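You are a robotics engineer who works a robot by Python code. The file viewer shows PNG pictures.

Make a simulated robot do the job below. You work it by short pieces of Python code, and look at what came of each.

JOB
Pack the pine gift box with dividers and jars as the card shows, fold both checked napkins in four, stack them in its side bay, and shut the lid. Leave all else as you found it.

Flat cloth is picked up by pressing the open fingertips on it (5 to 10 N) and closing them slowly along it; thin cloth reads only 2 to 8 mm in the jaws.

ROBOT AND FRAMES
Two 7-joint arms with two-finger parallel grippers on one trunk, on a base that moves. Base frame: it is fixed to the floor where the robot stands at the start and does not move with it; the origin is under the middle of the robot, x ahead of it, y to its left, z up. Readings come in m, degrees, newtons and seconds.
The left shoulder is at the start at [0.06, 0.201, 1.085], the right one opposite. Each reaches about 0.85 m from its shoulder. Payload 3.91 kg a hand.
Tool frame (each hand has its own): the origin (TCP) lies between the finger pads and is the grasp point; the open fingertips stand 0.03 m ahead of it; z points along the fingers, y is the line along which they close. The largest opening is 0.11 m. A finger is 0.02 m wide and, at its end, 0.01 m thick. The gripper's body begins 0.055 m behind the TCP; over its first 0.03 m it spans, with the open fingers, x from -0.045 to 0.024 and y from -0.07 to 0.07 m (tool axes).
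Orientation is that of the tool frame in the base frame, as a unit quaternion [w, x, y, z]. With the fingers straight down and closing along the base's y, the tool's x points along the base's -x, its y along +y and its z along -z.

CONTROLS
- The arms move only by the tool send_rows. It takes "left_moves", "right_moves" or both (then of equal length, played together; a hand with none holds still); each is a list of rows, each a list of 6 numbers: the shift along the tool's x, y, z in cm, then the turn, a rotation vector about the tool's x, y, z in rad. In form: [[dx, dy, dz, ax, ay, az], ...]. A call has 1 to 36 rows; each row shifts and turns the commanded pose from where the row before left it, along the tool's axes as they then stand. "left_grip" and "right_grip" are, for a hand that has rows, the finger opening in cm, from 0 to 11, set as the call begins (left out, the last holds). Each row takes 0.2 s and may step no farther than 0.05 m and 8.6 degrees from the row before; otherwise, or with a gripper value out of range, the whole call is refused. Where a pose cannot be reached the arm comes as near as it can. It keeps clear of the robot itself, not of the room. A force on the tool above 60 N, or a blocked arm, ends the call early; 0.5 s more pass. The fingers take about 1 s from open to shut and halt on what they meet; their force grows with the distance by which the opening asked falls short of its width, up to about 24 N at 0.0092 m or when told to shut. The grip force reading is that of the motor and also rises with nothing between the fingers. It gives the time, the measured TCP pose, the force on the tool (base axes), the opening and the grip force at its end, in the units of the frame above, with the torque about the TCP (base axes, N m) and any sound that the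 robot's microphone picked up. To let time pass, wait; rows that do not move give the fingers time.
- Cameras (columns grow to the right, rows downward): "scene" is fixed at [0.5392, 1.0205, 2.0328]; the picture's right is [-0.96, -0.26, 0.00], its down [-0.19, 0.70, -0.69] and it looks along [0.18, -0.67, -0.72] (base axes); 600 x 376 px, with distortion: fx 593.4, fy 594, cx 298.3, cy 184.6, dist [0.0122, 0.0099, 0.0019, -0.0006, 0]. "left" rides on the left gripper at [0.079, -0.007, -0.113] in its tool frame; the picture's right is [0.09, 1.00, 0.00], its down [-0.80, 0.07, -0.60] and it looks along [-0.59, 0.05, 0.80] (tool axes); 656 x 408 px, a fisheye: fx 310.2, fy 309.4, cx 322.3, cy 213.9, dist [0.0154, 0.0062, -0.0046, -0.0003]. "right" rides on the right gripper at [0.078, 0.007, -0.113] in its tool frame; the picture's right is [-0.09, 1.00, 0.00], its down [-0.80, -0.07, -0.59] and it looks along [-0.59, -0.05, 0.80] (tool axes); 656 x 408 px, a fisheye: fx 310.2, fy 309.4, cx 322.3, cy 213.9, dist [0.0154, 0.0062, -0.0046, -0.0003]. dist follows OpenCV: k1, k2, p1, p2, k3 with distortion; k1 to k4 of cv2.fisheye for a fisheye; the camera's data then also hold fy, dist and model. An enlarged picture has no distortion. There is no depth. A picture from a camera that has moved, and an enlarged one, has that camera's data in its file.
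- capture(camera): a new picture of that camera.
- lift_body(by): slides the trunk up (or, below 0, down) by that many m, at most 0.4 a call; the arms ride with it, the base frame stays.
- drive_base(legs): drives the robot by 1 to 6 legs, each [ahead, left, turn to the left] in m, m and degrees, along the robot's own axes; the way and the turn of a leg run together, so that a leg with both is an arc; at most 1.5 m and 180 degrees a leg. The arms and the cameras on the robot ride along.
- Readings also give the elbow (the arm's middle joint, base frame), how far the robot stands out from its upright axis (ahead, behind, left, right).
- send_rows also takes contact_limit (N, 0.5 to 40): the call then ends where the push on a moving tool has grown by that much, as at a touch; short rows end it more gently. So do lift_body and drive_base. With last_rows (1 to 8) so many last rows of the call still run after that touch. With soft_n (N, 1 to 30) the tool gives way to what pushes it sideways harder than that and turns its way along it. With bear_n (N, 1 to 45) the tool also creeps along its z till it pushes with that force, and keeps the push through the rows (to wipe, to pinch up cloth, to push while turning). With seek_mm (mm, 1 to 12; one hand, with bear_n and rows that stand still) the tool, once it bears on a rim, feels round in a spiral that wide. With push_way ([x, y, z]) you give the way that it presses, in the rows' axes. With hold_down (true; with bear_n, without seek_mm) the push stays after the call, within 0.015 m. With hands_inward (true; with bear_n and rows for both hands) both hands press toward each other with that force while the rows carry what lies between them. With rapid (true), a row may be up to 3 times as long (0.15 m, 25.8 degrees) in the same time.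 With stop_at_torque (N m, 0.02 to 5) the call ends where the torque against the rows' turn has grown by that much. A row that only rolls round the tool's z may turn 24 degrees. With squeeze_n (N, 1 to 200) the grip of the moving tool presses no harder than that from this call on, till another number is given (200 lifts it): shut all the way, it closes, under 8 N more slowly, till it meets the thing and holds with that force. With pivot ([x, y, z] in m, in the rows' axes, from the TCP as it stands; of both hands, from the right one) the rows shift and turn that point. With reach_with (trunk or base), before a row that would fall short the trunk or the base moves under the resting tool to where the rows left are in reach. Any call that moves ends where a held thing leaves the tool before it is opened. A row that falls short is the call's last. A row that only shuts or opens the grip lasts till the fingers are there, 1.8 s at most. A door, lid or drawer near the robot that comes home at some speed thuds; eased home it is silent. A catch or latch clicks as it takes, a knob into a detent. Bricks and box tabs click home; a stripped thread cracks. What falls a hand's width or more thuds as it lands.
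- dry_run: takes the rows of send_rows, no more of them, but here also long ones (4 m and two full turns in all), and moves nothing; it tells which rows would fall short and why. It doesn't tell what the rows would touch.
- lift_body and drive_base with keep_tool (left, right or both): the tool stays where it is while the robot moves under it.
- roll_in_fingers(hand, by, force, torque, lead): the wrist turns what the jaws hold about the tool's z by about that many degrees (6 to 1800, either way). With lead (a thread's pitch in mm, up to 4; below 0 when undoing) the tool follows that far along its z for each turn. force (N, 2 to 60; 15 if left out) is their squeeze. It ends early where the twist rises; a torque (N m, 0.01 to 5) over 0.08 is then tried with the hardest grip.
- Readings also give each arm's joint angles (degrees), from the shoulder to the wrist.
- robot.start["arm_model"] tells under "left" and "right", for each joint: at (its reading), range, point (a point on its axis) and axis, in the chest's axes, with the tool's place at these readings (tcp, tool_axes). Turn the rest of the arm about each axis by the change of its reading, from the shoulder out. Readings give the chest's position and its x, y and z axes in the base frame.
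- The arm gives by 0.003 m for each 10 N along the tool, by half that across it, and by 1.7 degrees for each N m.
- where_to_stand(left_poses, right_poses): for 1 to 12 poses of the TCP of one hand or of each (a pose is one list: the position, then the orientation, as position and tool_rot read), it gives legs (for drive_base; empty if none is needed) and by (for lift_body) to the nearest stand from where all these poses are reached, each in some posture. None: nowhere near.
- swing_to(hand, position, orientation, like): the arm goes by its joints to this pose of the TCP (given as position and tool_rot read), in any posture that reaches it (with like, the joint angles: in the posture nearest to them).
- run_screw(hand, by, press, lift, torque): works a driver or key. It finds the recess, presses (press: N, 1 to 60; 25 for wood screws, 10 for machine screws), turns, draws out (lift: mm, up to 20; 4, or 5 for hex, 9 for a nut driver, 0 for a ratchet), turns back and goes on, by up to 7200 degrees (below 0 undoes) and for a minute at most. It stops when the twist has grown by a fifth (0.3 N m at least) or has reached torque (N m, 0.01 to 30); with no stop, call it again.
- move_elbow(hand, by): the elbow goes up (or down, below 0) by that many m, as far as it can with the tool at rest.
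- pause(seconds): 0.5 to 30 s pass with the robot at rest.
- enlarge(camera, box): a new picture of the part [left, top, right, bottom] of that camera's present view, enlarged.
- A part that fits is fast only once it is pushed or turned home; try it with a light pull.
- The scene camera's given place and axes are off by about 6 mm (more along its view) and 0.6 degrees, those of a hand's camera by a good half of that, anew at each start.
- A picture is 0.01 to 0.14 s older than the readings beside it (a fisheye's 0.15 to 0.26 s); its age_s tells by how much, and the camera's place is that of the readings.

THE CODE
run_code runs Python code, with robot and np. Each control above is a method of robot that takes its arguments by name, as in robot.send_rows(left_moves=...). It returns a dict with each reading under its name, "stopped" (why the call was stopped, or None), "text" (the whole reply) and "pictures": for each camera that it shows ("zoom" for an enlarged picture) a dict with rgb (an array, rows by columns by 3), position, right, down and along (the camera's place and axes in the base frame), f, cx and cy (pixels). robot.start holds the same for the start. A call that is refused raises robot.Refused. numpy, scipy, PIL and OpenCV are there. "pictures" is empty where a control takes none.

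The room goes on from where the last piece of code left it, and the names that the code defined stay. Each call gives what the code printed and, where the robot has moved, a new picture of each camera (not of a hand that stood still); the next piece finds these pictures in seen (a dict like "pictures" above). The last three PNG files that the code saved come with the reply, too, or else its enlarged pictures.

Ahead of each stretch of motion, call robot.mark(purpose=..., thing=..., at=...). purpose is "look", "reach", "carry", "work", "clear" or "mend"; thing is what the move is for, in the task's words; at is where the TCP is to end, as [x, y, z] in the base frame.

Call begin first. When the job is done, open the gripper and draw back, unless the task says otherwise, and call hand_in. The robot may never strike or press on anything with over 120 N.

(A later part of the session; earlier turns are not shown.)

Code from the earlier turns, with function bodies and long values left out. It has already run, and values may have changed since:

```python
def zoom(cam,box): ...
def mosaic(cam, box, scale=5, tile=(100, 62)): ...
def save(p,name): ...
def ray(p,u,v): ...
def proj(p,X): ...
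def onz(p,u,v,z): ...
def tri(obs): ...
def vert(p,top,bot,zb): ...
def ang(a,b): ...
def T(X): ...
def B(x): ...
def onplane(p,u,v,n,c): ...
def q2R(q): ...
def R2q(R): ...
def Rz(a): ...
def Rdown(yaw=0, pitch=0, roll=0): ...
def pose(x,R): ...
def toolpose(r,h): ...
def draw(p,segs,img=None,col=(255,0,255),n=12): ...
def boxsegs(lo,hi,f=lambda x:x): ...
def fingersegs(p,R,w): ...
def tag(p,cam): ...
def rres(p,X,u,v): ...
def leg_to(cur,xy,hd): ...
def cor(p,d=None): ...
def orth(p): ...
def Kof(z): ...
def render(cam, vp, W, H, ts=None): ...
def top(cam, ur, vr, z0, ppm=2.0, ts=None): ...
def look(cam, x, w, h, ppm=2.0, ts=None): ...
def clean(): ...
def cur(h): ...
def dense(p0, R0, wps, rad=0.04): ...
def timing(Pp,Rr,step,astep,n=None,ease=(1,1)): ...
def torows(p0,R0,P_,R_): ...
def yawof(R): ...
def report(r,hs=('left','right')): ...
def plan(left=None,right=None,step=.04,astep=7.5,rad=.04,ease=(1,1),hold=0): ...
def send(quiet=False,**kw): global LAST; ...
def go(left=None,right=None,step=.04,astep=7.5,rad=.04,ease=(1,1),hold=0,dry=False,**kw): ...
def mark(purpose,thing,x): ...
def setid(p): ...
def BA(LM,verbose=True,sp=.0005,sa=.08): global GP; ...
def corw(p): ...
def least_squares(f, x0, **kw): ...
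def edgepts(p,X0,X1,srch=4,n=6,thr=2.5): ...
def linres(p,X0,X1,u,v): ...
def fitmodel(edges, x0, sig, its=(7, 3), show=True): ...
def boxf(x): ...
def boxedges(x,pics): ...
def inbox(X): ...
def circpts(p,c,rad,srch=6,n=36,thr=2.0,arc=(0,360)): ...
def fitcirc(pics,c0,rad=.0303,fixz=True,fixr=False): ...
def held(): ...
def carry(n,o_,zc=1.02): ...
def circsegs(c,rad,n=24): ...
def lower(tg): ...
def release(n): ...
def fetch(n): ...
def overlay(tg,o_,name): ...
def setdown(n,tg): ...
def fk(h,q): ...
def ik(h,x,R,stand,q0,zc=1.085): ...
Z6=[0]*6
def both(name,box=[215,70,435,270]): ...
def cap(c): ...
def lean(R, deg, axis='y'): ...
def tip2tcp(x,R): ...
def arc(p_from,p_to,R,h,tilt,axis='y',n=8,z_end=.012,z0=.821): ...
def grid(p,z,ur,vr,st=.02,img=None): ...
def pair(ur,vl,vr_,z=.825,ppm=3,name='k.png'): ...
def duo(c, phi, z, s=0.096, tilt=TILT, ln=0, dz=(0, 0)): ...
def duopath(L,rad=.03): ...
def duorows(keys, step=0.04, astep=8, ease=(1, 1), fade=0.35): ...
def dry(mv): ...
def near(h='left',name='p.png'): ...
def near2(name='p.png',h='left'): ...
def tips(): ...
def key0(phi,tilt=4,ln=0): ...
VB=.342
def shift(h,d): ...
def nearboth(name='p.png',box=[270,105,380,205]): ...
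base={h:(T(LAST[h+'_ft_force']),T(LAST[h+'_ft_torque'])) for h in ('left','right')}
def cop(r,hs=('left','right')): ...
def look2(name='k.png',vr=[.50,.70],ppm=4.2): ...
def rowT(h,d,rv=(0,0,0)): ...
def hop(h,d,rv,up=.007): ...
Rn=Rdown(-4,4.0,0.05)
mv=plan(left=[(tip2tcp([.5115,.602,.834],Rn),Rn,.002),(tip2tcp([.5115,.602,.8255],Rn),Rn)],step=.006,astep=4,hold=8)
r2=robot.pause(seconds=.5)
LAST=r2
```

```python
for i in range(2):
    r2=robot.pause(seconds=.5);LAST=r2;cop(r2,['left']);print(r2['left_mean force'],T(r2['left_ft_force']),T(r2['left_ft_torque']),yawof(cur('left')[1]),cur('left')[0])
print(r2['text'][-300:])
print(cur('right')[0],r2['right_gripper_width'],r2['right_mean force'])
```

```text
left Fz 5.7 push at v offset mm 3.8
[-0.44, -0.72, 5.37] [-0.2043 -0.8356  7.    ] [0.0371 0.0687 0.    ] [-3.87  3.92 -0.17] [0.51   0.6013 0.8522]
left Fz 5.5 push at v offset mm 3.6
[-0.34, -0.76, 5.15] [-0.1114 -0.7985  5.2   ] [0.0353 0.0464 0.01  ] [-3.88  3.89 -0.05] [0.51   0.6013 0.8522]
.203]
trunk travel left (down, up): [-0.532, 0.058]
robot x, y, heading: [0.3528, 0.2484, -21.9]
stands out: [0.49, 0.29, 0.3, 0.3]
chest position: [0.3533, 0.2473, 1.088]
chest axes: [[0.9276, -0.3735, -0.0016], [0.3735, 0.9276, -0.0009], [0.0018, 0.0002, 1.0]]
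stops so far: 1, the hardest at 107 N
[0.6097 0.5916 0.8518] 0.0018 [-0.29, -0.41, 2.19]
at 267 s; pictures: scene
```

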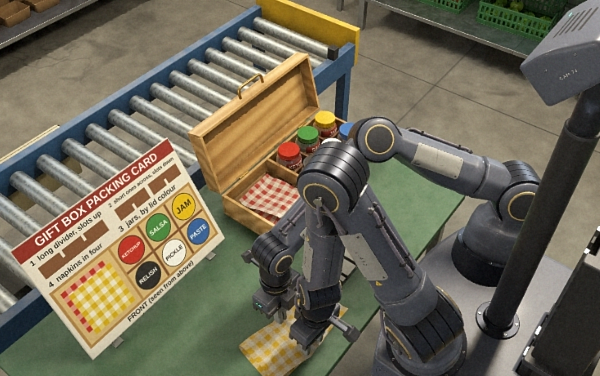

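```python
send(left_moves=[rowT('left',[0,0,-.0004]),rowT('left',[0,0,-.0004]),Z6],quiet=True)
r=send(left_moves=[Z6]*5,bear_n=7,left_grip=0,squeeze_n=20)
nearboth()
look2(vr=[.44,.76],ppm=3)
```

```text
t 269.8 stopped: None
  left [0.5099 0.6016 0.8523] ypr [-3.88  3.87  0.06] F [0.4 0.1 1.4] M [0.02 0.02 0.  ] w 0.002 gf 23.8 j [-18.7, 35.1, -36.1, 143.4, -45.0, -1.5, 29.9]
  > left joints allow a turn about the tool's z of: [160.0, -150.0]
  > stops so far: 1, the hardest at 107 N
at 270 s; pictures: scene, left, p.png, k.png
```

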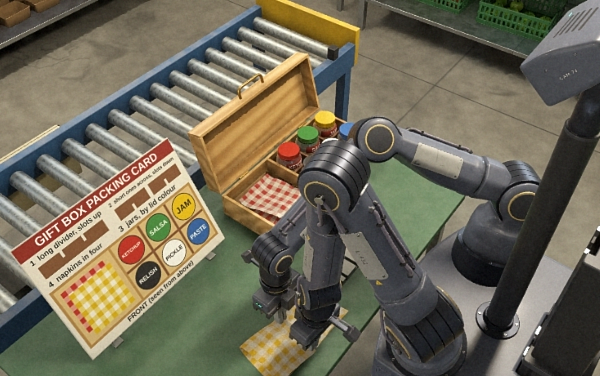

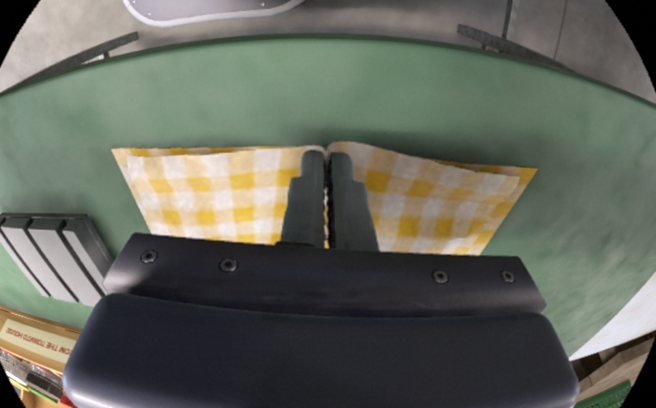

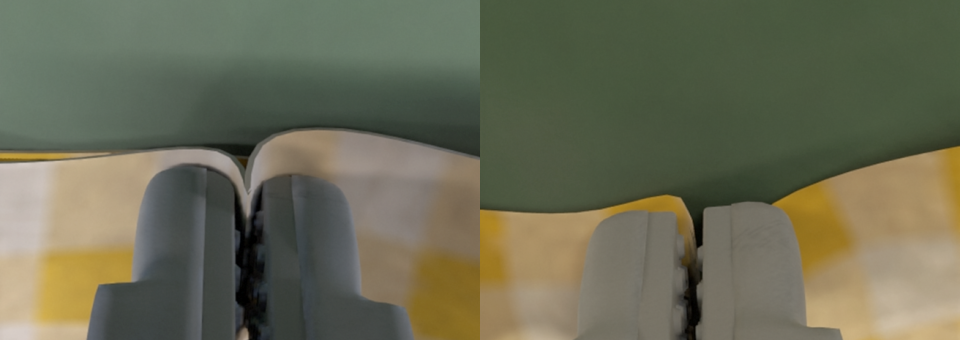

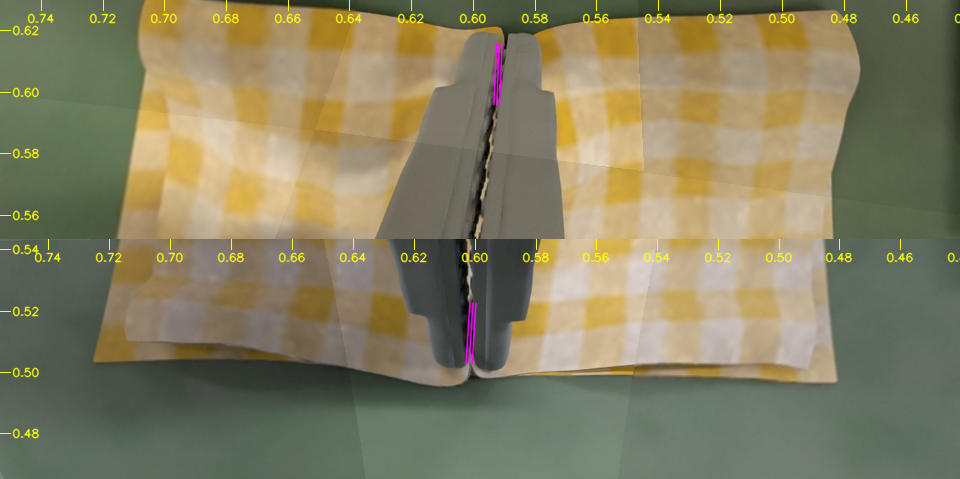

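```python
send(left_moves=[rowT('left',[0,0,-.0003]),Z6],quiet=True)
r=send(left_moves=[Z6]*2,left_grip=3.3)
def meanF(h='left'):
    global LAST
    r2=robot.pause(seconds=.5);LAST=r2;return T(r2[h+'_mean force'])[2]-base[h][0][2]
F_=meanF();print(F_)
need=max(0,min(.003,(11-F_)*.0003))
r=send(left_moves=[rowT('left',[0,0,-need/4])]*4+[Z6]*3)
print(need,r['left_mean force']);cop(r,['left'])
look2(vr=[.44,.76],ppm=3)
```

```text
t 273.1 stopped: None
  left [0.5099 0.6021 0.8529] ypr [-3.88  3.76  0.03] F [ 0.3 -0.1  0. ] M [ 0.01  0.05 -0.01] w 0.033 gf 0.1 j [-18.4, 34.7, -35.9, 143.4, -45.1, -1.1, 29.8]
  > left joints allow a turn about the tool's z of: [160.0, -150.0]
  > stops so far: 1, the hardest at 107 N
0.36
t 274.9 stopped: stopped in row 5 (left hand): the force on the tool passed its limit at 72 N (the readings are from after the stop); the commanded pose is now the measured one
  left [0.5096 0.6008 0.852 ] ypr [-3.88  3.76  0.03] F [-2.  -1.4 25.2] M [0.01 0.21 0.  ] w 0.033 gf 0.0 j [-18.5, 35.1, -35.8, 143.4, -44.9, -1.3, 29.9]
  > left joints allow a turn about the tool's z of: [160.0, -150.0]
  > stops so far: 2, the hardest at 107 N
  > stopped in row 5 (left hand): the force on the tool passed its limit at 72 N (the readings are from after the stop); the commanded pose is now the measured one
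Traceback (most recent call last):
  File "code102", line 10, in <module>
    print(need,r['left_mean force']);cop(r,['left'])
               ~^^^^^^^^^^^^^^^^^^^
KeyError: 'left_mean force'
at 275 s; hardest force stop 72 N; pictures: scene, left
```

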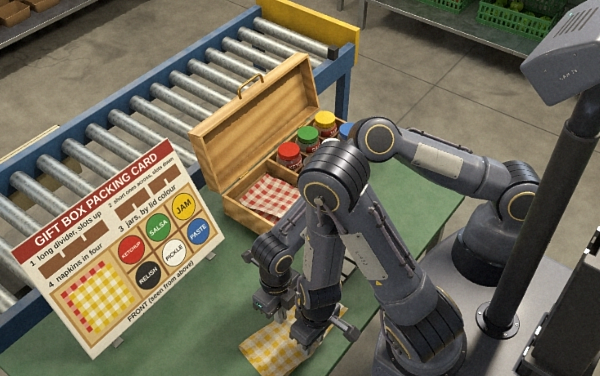

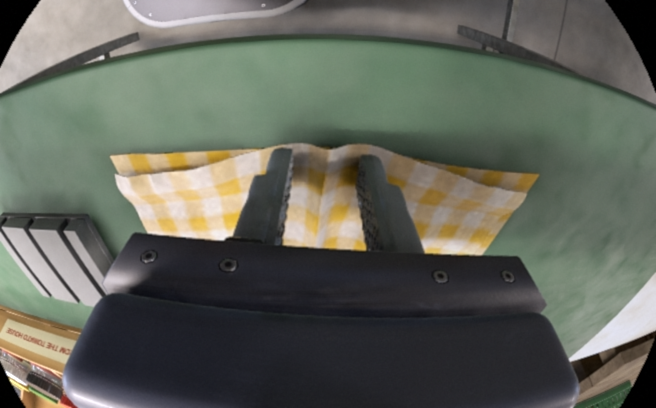

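```python
for i in range(2):
    r2=robot.pause(seconds=.5);LAST=r2;cop(r2,['left']);print(T(r2['left_mean force']),T(r2['left_ft_force']),cur('left')[0])
look2(vr=[.44,.76],ppm=3)
```

```text
left Fz 4.8 push at v offset mm 0.8
[ 0.0111 -0.6741  4.52  ] [ 0.4828 -0.6685  2.    ] [0.5095 0.6009 0.8523]
left Fz 4.6 push at v offset mm 3.3
[ 0.0854 -0.8059  4.29  ] [ 0.2042 -0.7799  3.1   ] [0.5095 0.6009 0.8523]
at 276 s; pictures: scene, k.png
```

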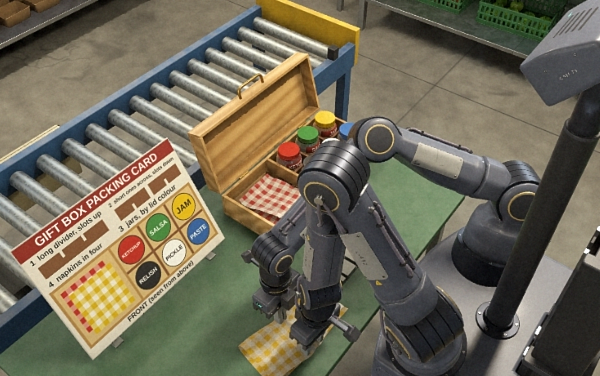

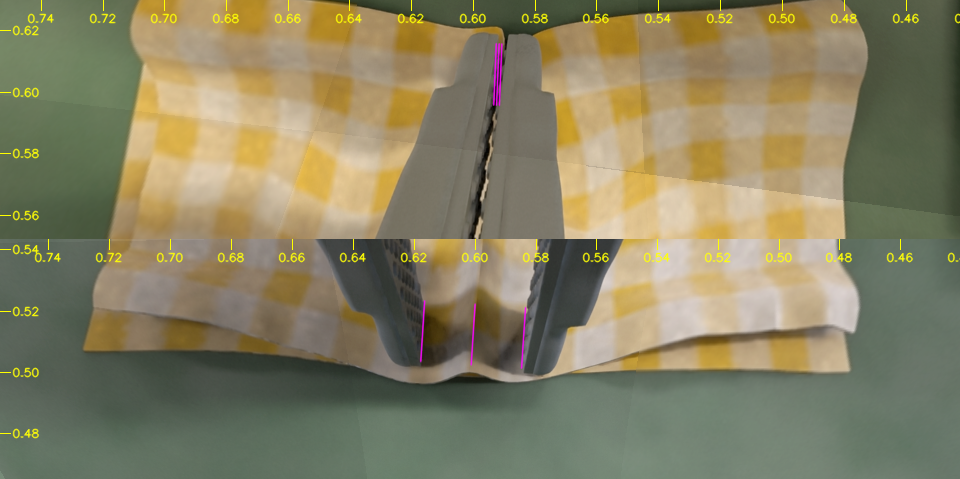

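```python
mv=dict(left_moves=[rowT('left',[.0024,0,.00005])]*5+[Z6])
if dry(mv):
    r=send(**mv,contact_limit=15)
    look2('k0.png',vr=[.52,.68],ppm=4)
    if not r['stopped']:
        r=send(left_moves=[rowT('left',[0,0,.003]),rowT('left',[0,0,.004]),rowT('left',[-.007,0,.002]),rowT('left',[-.008,0,-.001])])
        look2(vr=[.44,.76],ppm=3.2)
```

```text
6 every row is in reach
t 277.8 stopped: None
  left [0.521  0.6013 0.8522] ypr [-3.88  3.73  0.14] F [-1.2  0.5  5.1] M [-0.05  0.09 -0.02] w 0.033 gf 0.1 j [-16.2, 34.4, -32.6, 141.2, -44.7, 1.6, 29.8]
  > left joints allow a turn about the tool's z of: [150.0, -140.0]
  > stops so far: 2, the hardest at 107 N
t 279.0 stopped: None
  left [0.5076 0.6011 0.8599] ypr [-3.88  3.76  0.03] F [ 0.1 -0.2 -0.3] M [0.02 0.02 0.  ] w 0.033 gf 0.0 j [-18.8, 32.4, -35.4, 144.0, -45.0, 0.9, 29.7]
  > left joints allow a turn about the tool's z of: [160.0, -150.0]
  > stops so far: 2, the hardest at 107 N
at 279 s; pictures: scene, left, k0.png, k.png
```

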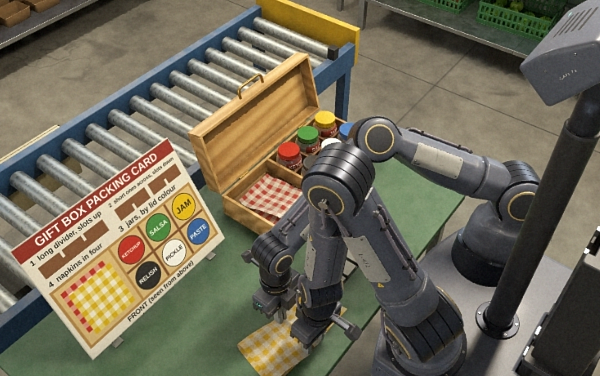

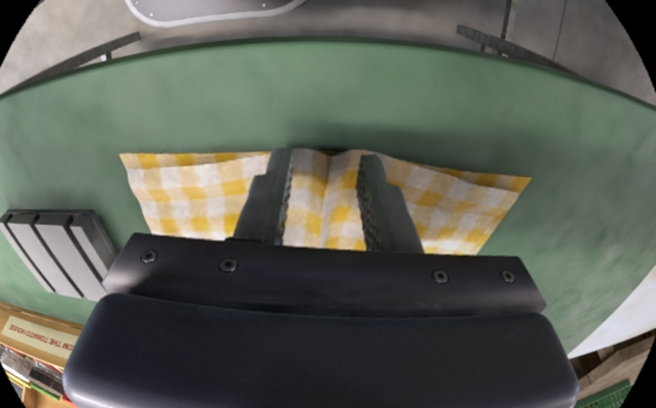

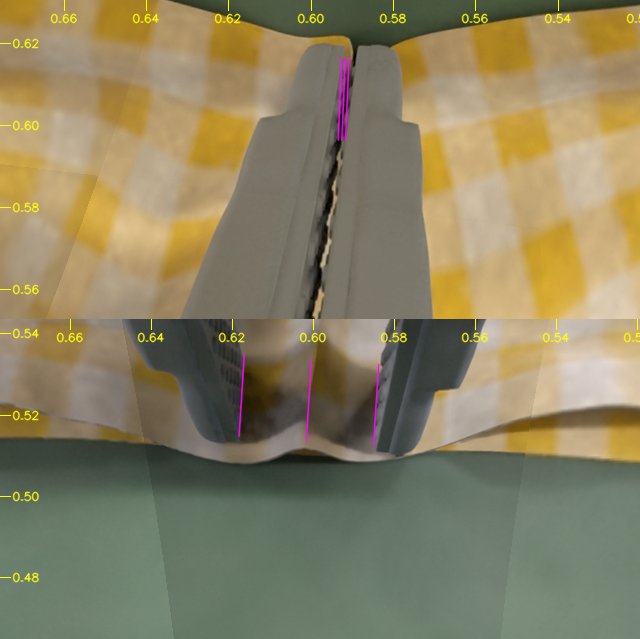

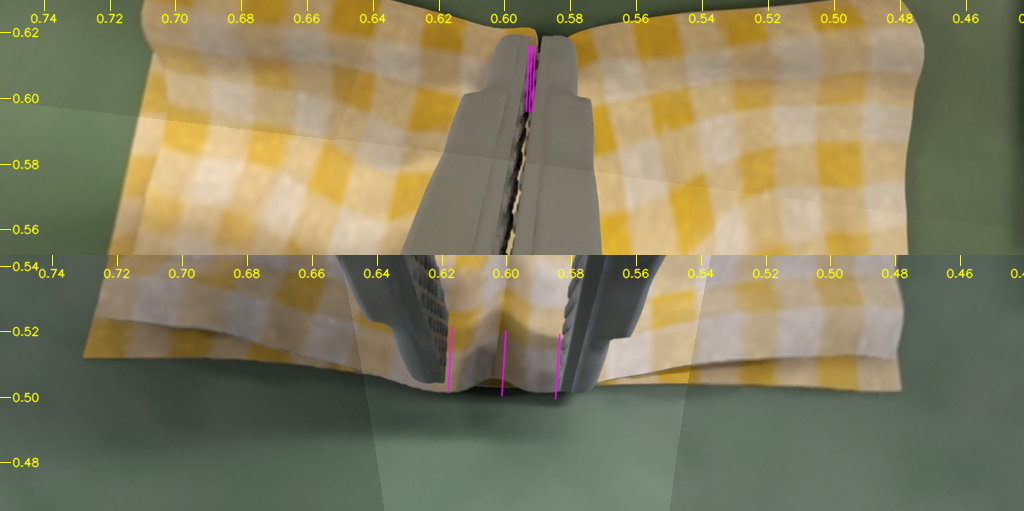

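```python
pl,Rl=cur('left')
r=send(left_moves=[rowT('left',[.003,.0005,0]),rowT('left',[.003,.0005,0]),Z6,rowT('left',[0,0,-.003]),rowT('left',[0,0,-.002])],left_grip=4.2)
z=cur('left')[0][2];n=int(np.ceil((z-.8512)/.0004));print(z,n)
r=send(left_moves=[rowT('left',[0,0,-.0004])]*n,contact_limit=4)
print(meanF());cop(LAST,['left'])
look2(vr=[.52,.68],ppm=4)
```

```text
t 280.3 stopped: None
  left [0.5137 0.6028 0.8548] ypr [-3.88  3.76  0.03] F [ 0.4 -0.3 -0.2] M [0.03 0.06 0.  ] w 0.042 gf 0.1 j [-17.1, 33.7, -34.3, 142.7, -45.0, 0.7, 29.4]
  > left joints allow a turn about the tool's z of: [160.0, -140.0]
  > stops so far: 2, the hardest at 107 N
0.8548 10
t 283.1 stopped: stopped in row 10 (left hand): the force on the tool changed by as much as was asked; the commanded pose now lies on the row's line, as far along as the tool got
  left [0.5138 0.6025 0.8525] ypr [-3.88  3.76  0.03] F [ 0.2 -0.2  0.5] M [0.01 0.05 0.  ] w 0.042 gf 0.0 j [-17.3, 34.5, -34.6, 142.6, -44.8, -0.1, 29.4]
  > left joints allow a turn about the tool's z of: [160.0, -150.0]
  > stops so far: 2, the hardest at 107 N
  > stopped in row 10 (left hand): the force on the tool changed by as much as was asked; the commanded pose now lies on the row's line, as far along as the tool got
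0.75
left Fz 0.8 push at v offset mm -26.4
at 284 s; pictures: scene, left, k.png
```

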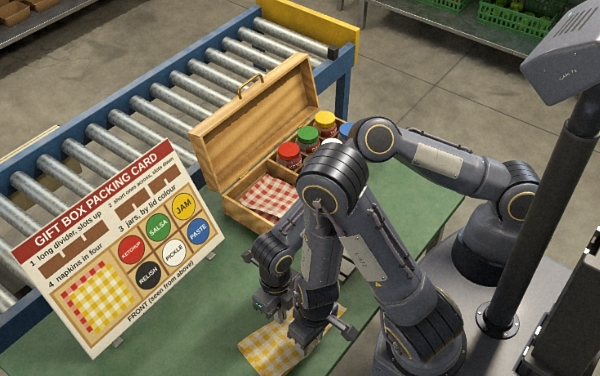

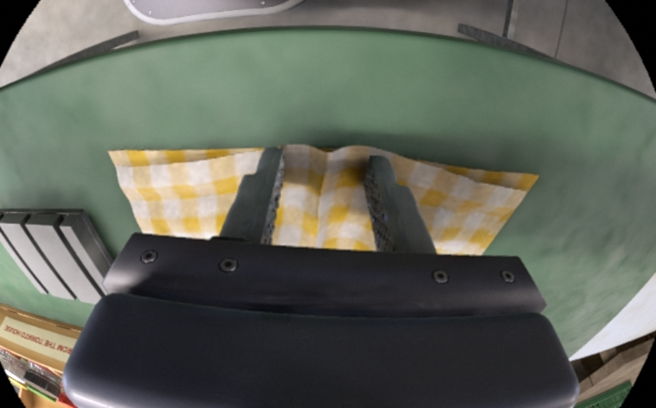

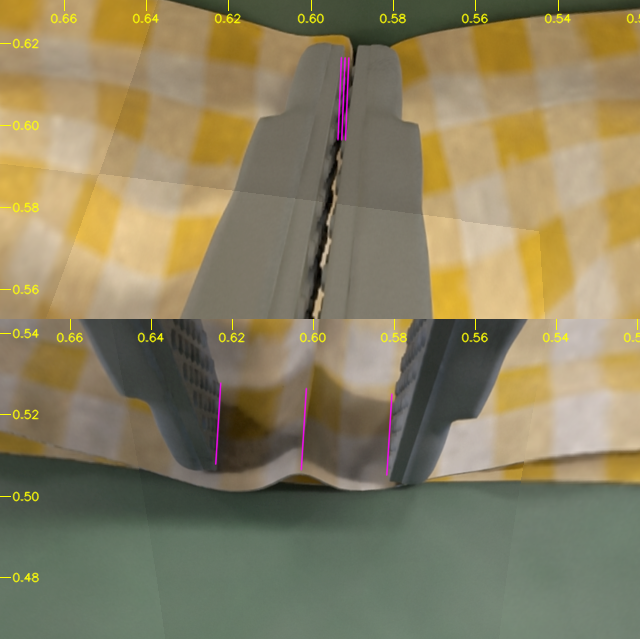

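```python
for i in range(6):
    r=send(left_moves=[rowT('left',[0,0,-.0003]),Z6,Z6,Z6],quiet=True)
    if r['stopped']: break
    F_=T(r['left_mean force'])[2]-base['left'][0][2];print(i,round(F_,1),r['left_ft_force'],cur('left')[0][2])
    if F_>4.5: break
print(meanF());cop(LAST,['left']);print(LAST['left_ft_force'])
```

```text
0 2.4 [0.6, -0.7, 2.4] 0.8523
1 2.7 [0.5, -0.6, 2.4] 0.8523
2 2.7 [0.6, -0.6, 2.4] 0.8523
3 6.4 [0.7, -1.0, 6.0] 0.8521
6.03
left Fz 6.0 push at v offset mm -4.3
[0.4, -0.8, 3.7]
at 288 s; pictures: scene
```

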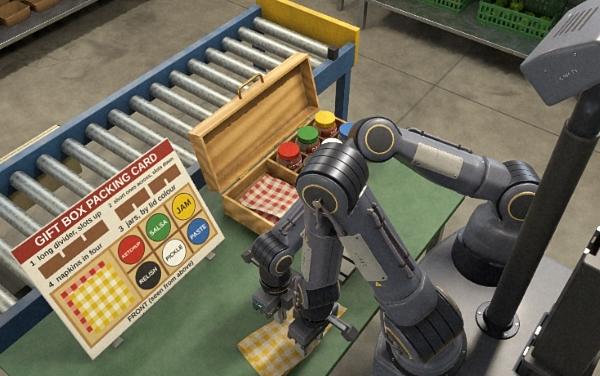

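```python
for g_ in (3.6,3.0,2.4):
    r=send(left_moves=[Z6],left_grip=g_,quiet=True);print(r['left_gripper_width'],r['left_ft_force'])
    if r['stopped']: break
near2()
look2(vr=[.44,.76],ppm=3)
```

```text
0.0363 [0.5, -0.2, 3.3]
0.0295 [0.4, -0.4, 3.0]
0.0239 [-0.5, -0.4, 7.3]
at 290 s; pictures: scene, left, p.png, k.png
```

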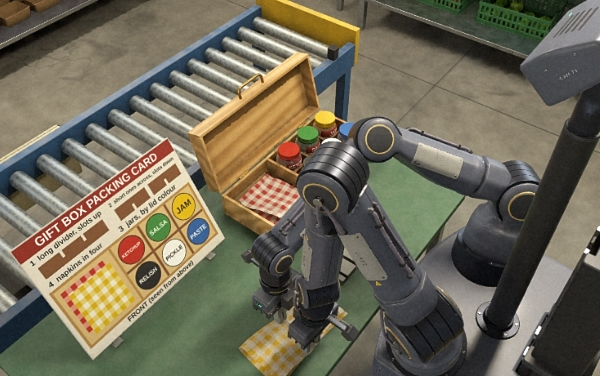

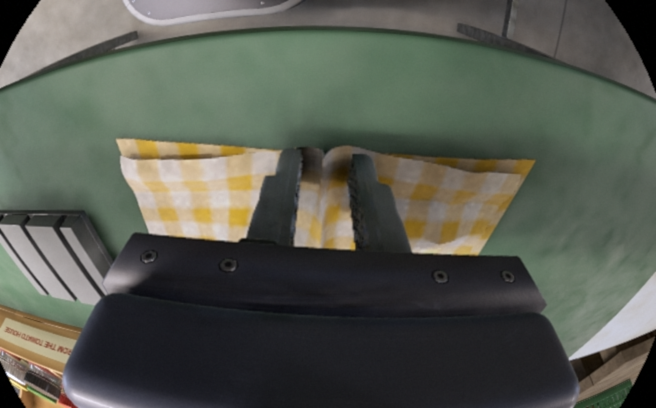

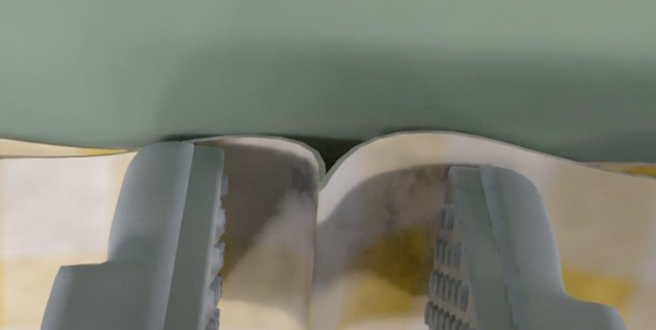

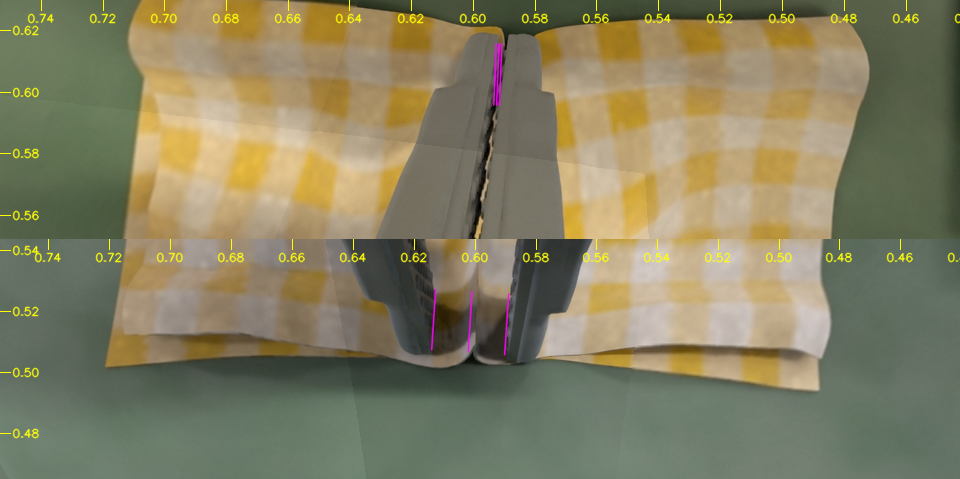

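```python
r=send(left_moves=[Z6],left_grip=1.9,quiet=True)
send(left_moves=[rowT('left',[0,-.0005,.0015]),rowT('left',[0,0,.0012]),Z6],quiet=True)
print(cur('left')[0],LAST['left_ft_force'])
near2('p0.png')
r=send(left_moves=[Z6]*3,left_grip=0,squeeze_n=200)
near2()
look2(vr=[.44,.76],ppm=3)
```

```text
[0.5136 0.6024 0.854 ] [0.1, -0.1, 0.0]
t 297.0 stopped: None
  left [0.5136 0.6023 0.8538] ypr [-3.88  3.56 -0.13] F [ 0.4 -0.6  1.8] M [ 0.01  0.04 -0.01] w 0.0028 gf 5.8 j [-16.7, 33.9, -33.8, 142.5, -44.8, 0.8, 29.2]
  > left joints allow a turn about the tool's z of: [160.0, -140.0]
  > stops so far: 2, the hardest at 107 N
at 297 s; pictures: scene, left, p0.png, p.png, k.png
```

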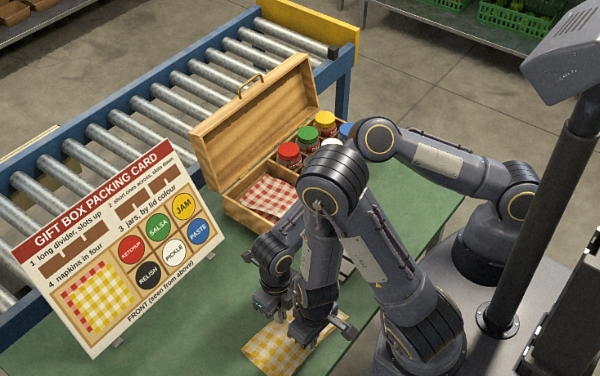

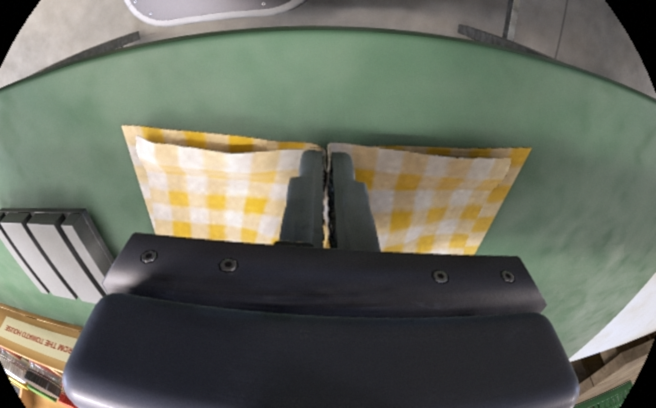

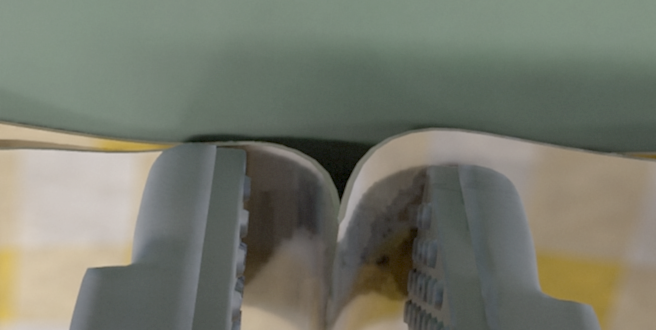

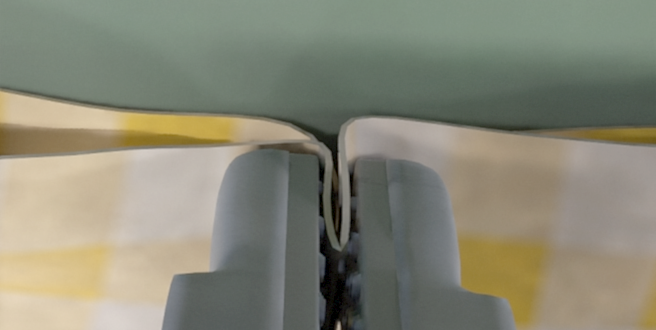

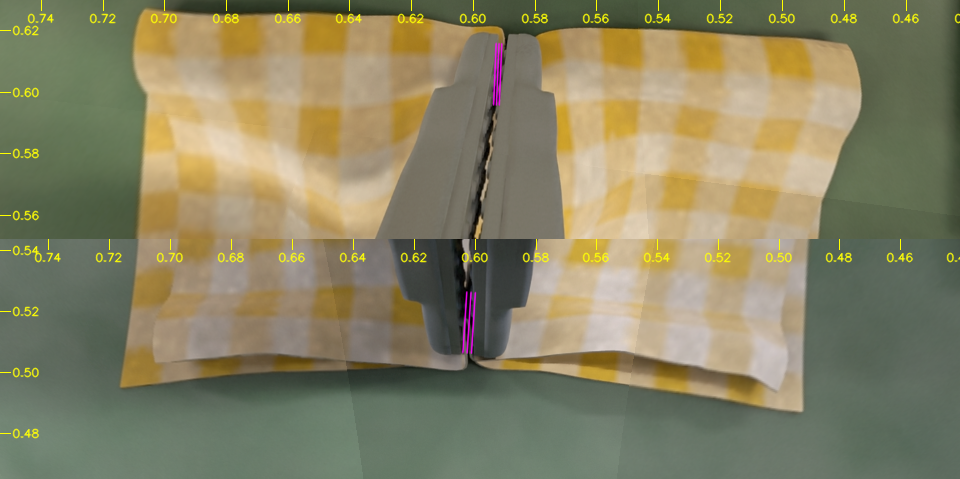

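```python
k=key0(86);print(k)
mark('work','yellow checked napkin',[.61,.592,.985])
r=send(**duorows([k,(k[0],k[1],85,.856,k[4],4,0)],step=.012,fade=1))
both('p.png',[170,50,480,270]);
```

```text
(np.float64(0.561619728043617), np.float64(0.5970040502424259), 86, np.float64(0.822959702842782), 0.09298257817583232, 4, 0)
t 298.4 stopped: None
  left [0.5129 0.6007 0.8857] ypr [-4.95  4.15  0.4 ] F [ 0.3 -0.1  0. ] M [ 0.02  0.03 -0.02] w 0.0028 gf 6.3 j [-17.2, 23.5, -30.2, 143.6, -44.0, 10.7, 27.4]
  right [0.6101 0.5932 0.8863] ypr [175.2    3.86   0.09] F [-0.1 -0.1  0.3] M [0.02 0.01 0.  ] w 0.0017 gf 23.8 j [-35.6, 77.7, 29.7, 66.8, -43.9, 66.0, -98.9]
  > left joints allow a turn about the tool's z of: [160.0, -150.0]
  > right joints allow a turn about the tool's z of: [150.0, -80.0]
  > stops so far: 2, the hardest at 107 N
at 298 s; pictures: scene, right, left, p.png
```

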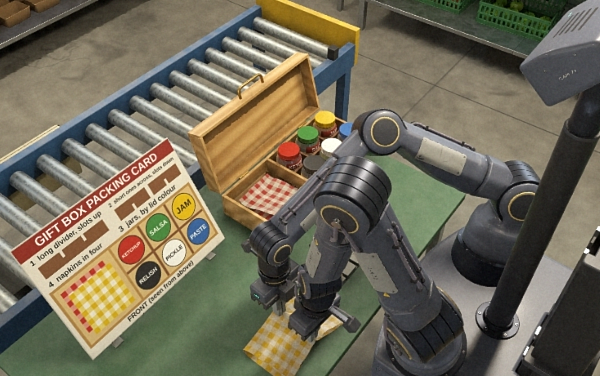

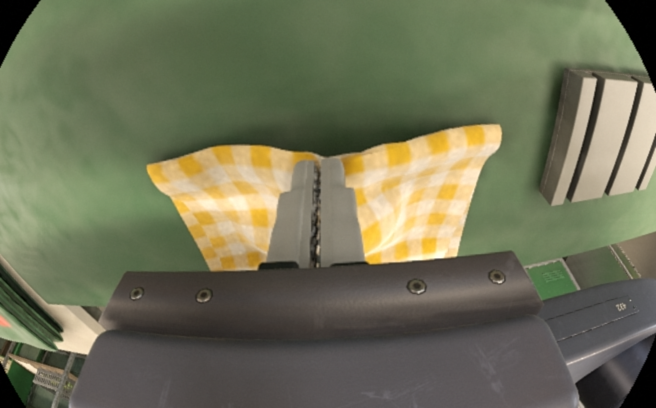

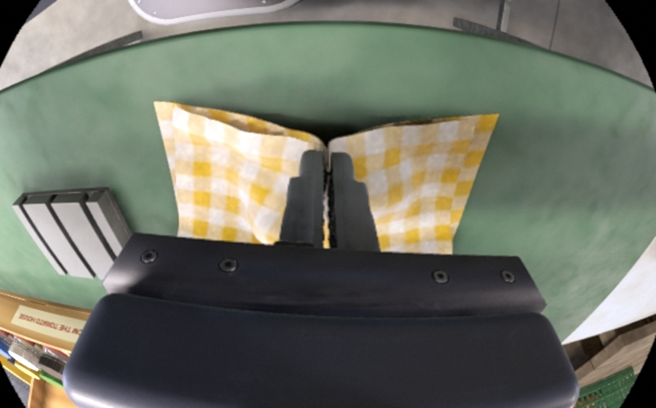

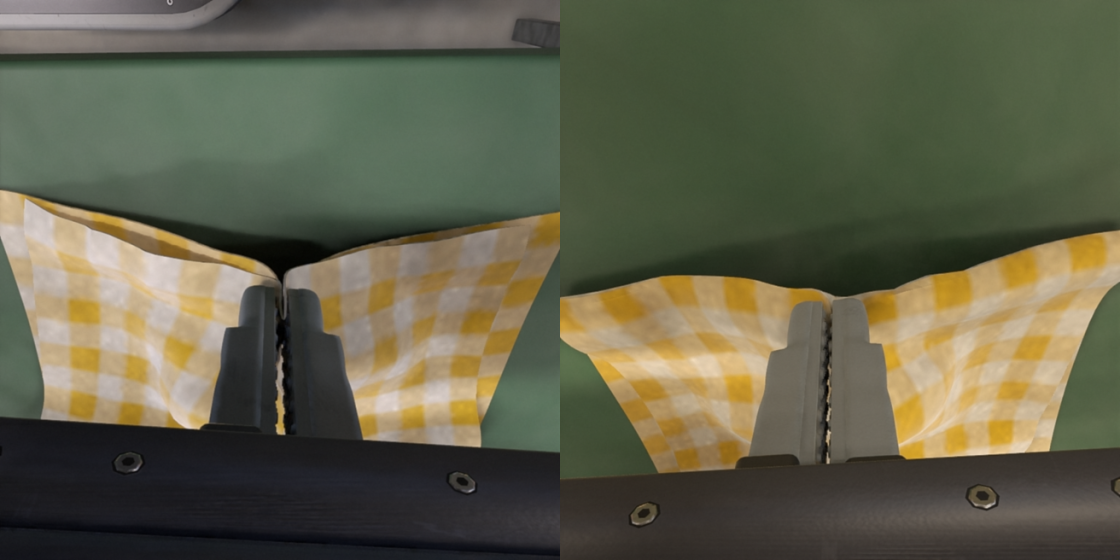

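```python
k=key0(85)
r=send(**duorows([k,(k[0],k[1],85,.89,.099,4,0),(k[0]+.005,k[1],85,.955,.101,4,0)],step=.02))
both('p.png',[200,20,450,250]);
Q=look('scene',[.565,.597,.90],.24,.2,3);save(Q,'q.png')
```

```text
t 300.3 stopped: None
  left [0.514  0.6018 0.9851] ypr [-5.04  4.08 -0.32] F [0.6 0.  0. ] M [-0.01 -0.01  0.  ] w 0.0028 gf 6.1 j [-17.5, -2.0, -18.4, 138.6, -30.3, 42.6, 15.9]
  right [0.6194 0.5924 0.9844] ypr [174.83   3.95   0.24] F [-0.6 -0.2  0.2] M [ 0.02  0.02 -0.01] w 0.0017 gf 24.3 j [-37.1, 70.1, 32.7, 61.9, -39.5, 77.5, -101.7]
  > left joints allow a turn about the tool's z of: [160.0, -150.0]
  > right joints allow a turn about the tool's z of: [150.0, -80.0]
  > stops so far: 2, the hardest at 107 N
at 302 s; pictures: scene, right, left, p.png, q.png
```

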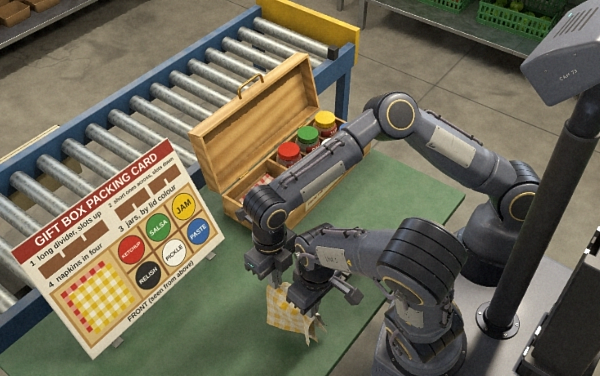

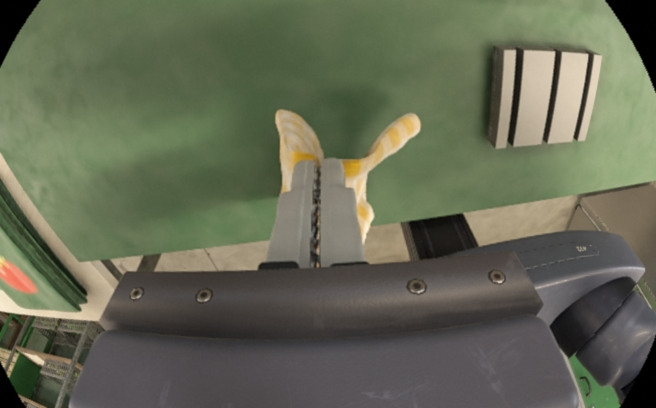

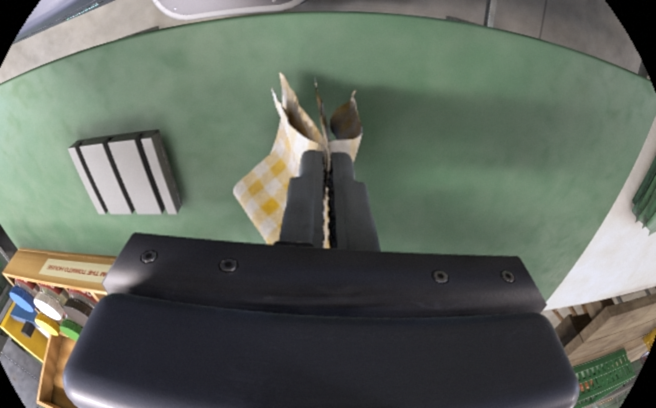

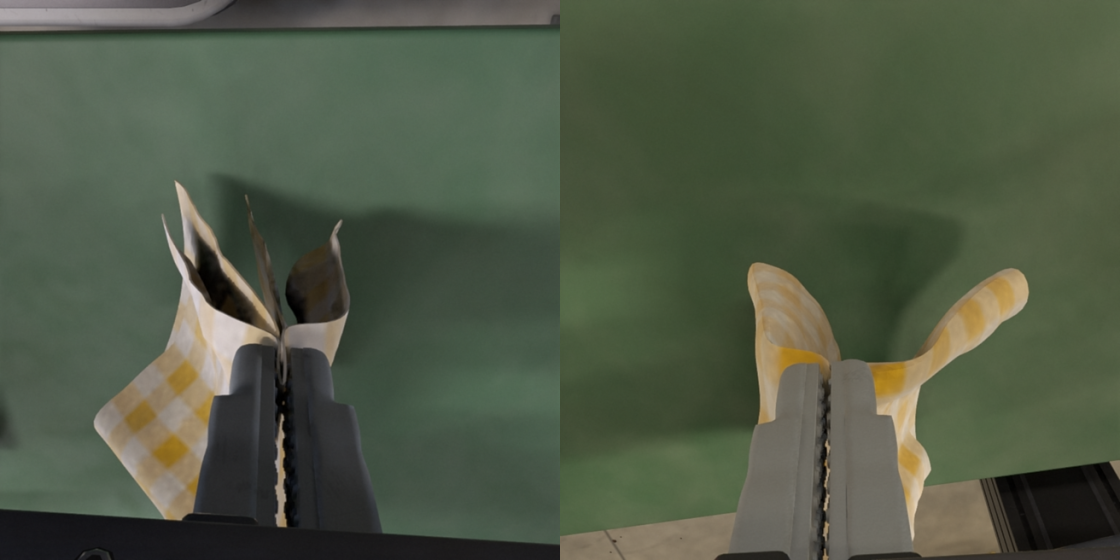

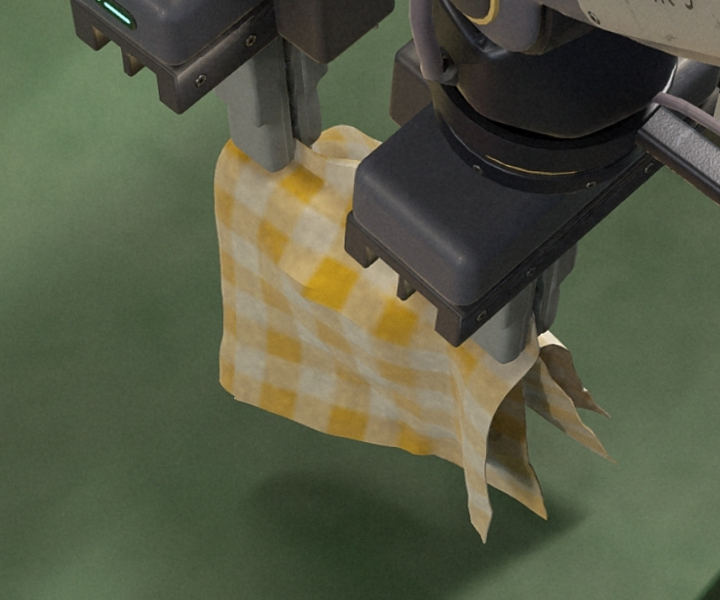

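```python
S_=.101
k=key0(85)
keys=[k,(.60,.52,56,.972,S_,4,0),(.655,.40,16,.975,S_,4,0),(.70,VB,.5,.972,S_,4,0)]
mv=duorows(keys,step=.03,astep=7)
if dry(mv) and dry(duorows(keys+[(.775,VB,.5,.94,S_,4,2),(.895,VB,.5,.878,S_,4,12)],step=.04,astep=8)):
    mark('carry','yellow checked napkin',[.89,.29,.908])
    r=send(**mv)
    both('p0.png',[200,20,450,250]);
    cl,cr=cor(cap('left')),cor(cap('right'));print(tips())
```

```text
15 every row is in reach
18 every row is in reach
t 305.9 stopped: None
  left [0.6997 0.3949 1.0022] ypr [-89.4    3.75   0.21] F [ 0.1 -0.4 -0.2] M [-0.    0.01  0.  ] w 0.0028 gf 6.8 j [-21.7, 37.9, 4.1, 93.5, -20.8, 57.1, -51.7]
  right [0.6997 0.2893 1.    ] ypr [90.35  4.17  0.21] F [0.2 0.4 0.2] M [-0.01  0.04  0.02] w 0.0018 gf 24.3 j [-10.2, 36.1, 14.2, 95.8, -27.2, 58.4, -52.0]
  > left joints allow a turn about the tool's z of: [140.0, -150.0]
  > right joints allow a turn about the tool's z of: [150.0, -140.0]
  > stops so far: 2, the hardest at 107 N
[array([0.6998, 0.3929, 0.9723]), array([0.6996, 0.2915, 0.9701])]
at 307 s; pictures: scene, right, left, p0.png
```

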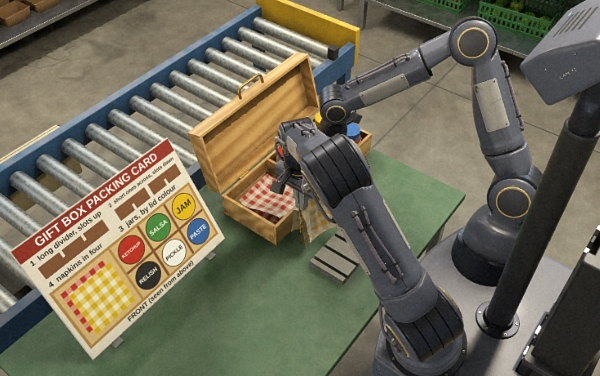

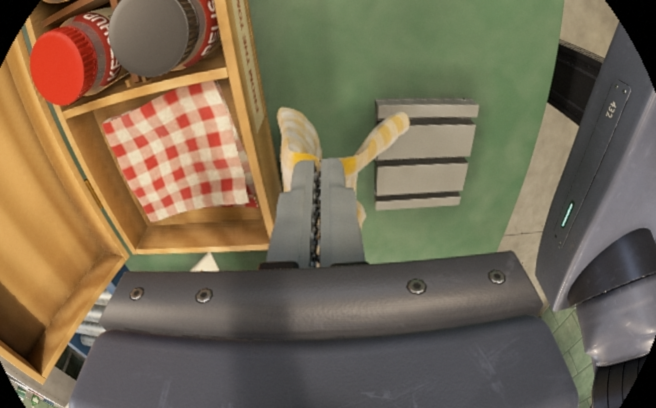

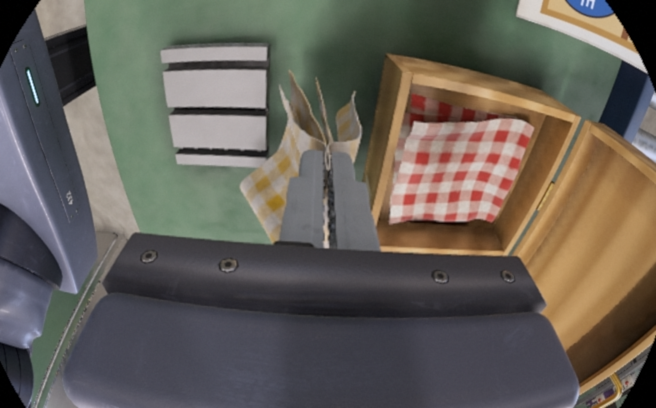

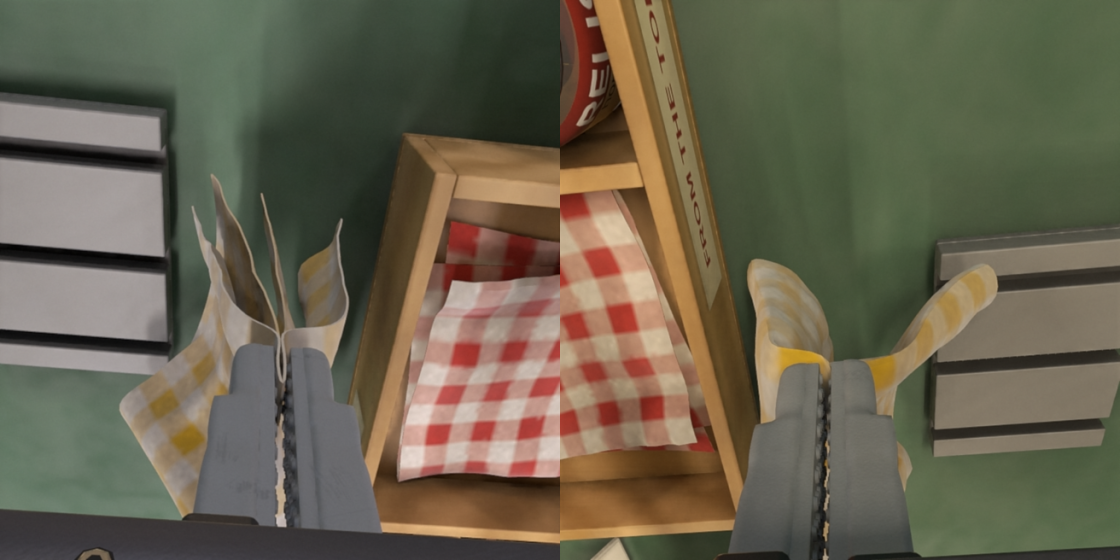

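```python
print('ends L',[T(onz(cl,*uv,.86)) for uv in [(281,86),(290,70),(317,78),(354,91)]])
print('ends R',[T(onz(cr,*uv,.86)) for uv in [(283,107),(405,113)]])
print('tri crease end',tri([(cl,240,186),(cr,407,115)]),T(tri([(cl,240,186),(cr,407,115)])[0]))
```

```text
ends L [array([0.6626, 0.4005, 0.86  ]), array([0.6692, 0.4145, 0.86  ]), array([0.6911, 0.4095, 0.86  ]), array([0.722 , 0.4016, 0.86  ])]
ends R [array([0.73  , 0.2925, 0.86  ]), array([0.6289, 0.304 , 0.86  ])]
tri crease end (array([0.6951, 0.048 , 0.8678]), [0.0015, 0.0015]) [0.6276 0.3027 0.8678]
at 307 s; pictures: none, as the robot has not moved
```

```python
VB=.336
lay=[key0(.5),(.735,VB,.5,.955,S_,4,0),(.775,VB,.5,.932,S_,4,2),(.815,VB,.5,.912,S_,4,5),(.852,VB,.5,.898,S_,4,8)]
r=send(**duorows(lay,step=.015))
both('p.png',[110,30,540,290]);
```

```text
t 309.6 stopped: None
  left [0.8471 0.3887 0.9268] ypr [-89.98   4.04   7.8 ] F [ 0.1 -0.3  0.1] M [-0.    0.01  0.  ] w 0.0028 gf 6.0 j [-16.1, 60.0, 2.2, 65.7, -24.5, 53.7, -59.3]
  right [0.8488 0.2835 0.9275] ypr [91.42  4.24 -7.98] F [0.2 0.1 0.1] M [0.02 0.05 0.01] w 0.0018 gf 23.9 j [-7.0, 57.3, 10.7, 68.8, -32.6, 54.2, -60.7]
  > left joints allow a turn about the tool's z of: [130.0, -150.0]
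  > right joints allow a turn about the tool's z of: [150.0, -120.0]
  > stops so far: 2, the hardest at 107 N
at 310 s; pictures: scene, right, left, p.png
```

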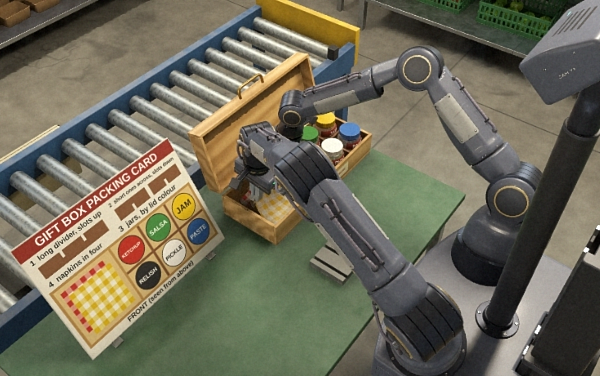

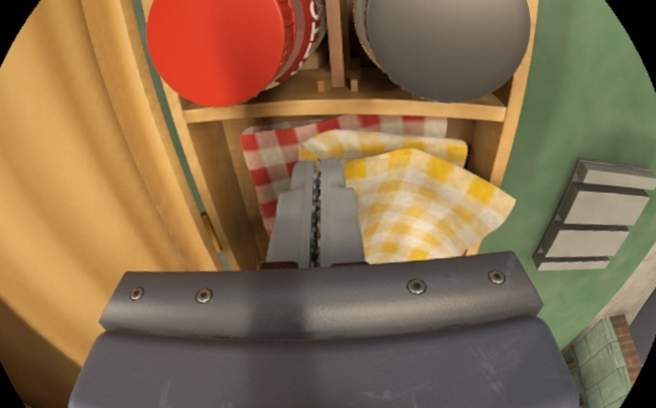

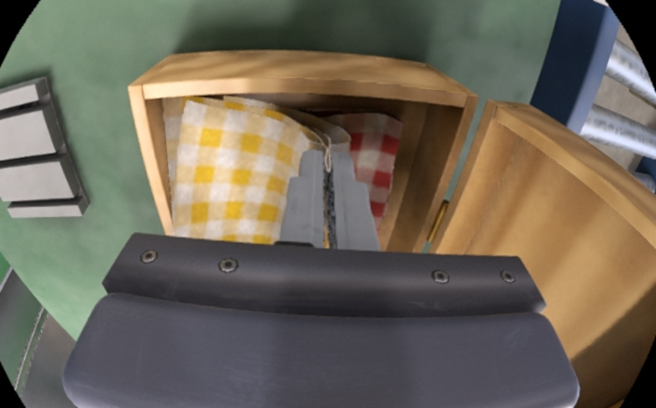

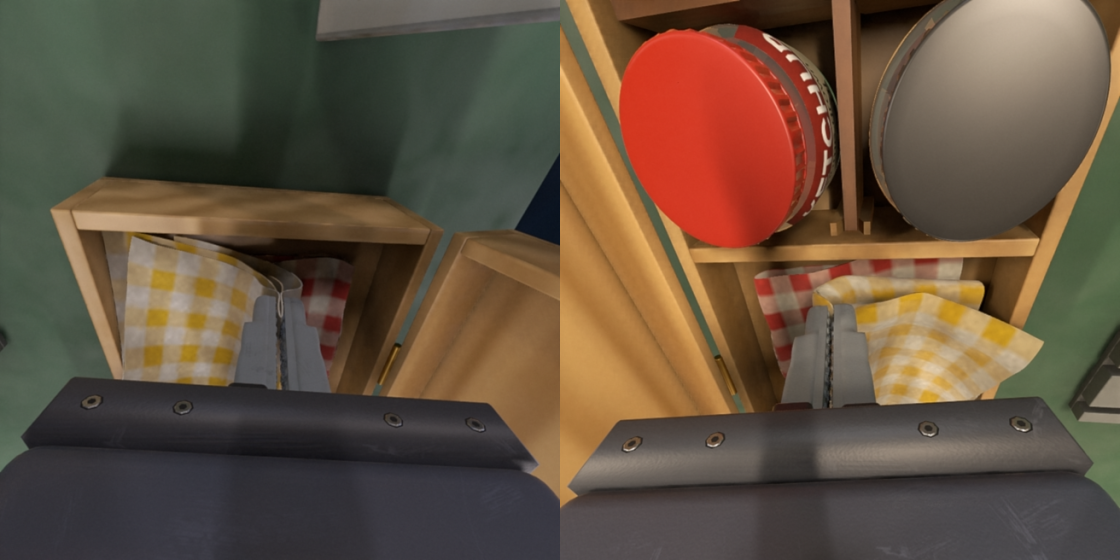

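```python
r=send(**duorows([key0(.5,4,8),(.877,VB-.002,.5,.888,S_,4,11),(.898,VB-.003,.5,.879,S_,4,12)],step=.012),contact_limit=4)
print(tips())
pair([.74,.94],[.29,.44],[.24,.39],z=.868);
Q=look('scene',[.83,.34,.875],.24,.2,3);save(Q,'q.png')
```

```text
t 312.0 stopped: None
  left [0.8917 0.3848 0.9075] ypr [-90.32   3.7   12.05] F [ 0.4 -0.3  0.1] M [-0.    0.09  0.  ] w 0.0028 gf 5.8 j [-15.4, 66.9, 1.6, 55.7, -25.8, 52.6, -61.0]
  right [0.8918 0.2805 0.908 ] ypr [ 90.87   3.63 -11.97] F [0.1 0.4 0.3] M [-0.03  0.05 -0.01] w 0.0018 gf 24.0 j [-6.8, 63.4, 9.6, 60.0, -34.1, 52.5, -62.2]
  > left joints allow a turn about the tool's z of: [120.0, -150.0]
  > right joints allow a turn about the tool's z of: [150.0, -120.0]
  > stops so far: 2, the hardest at 107 N
[array([0.8979, 0.3828, 0.8782]), array([0.898 , 0.2825, 0.8787])]
at 312 s; pictures: scene, right, left, k.png, q.png
```

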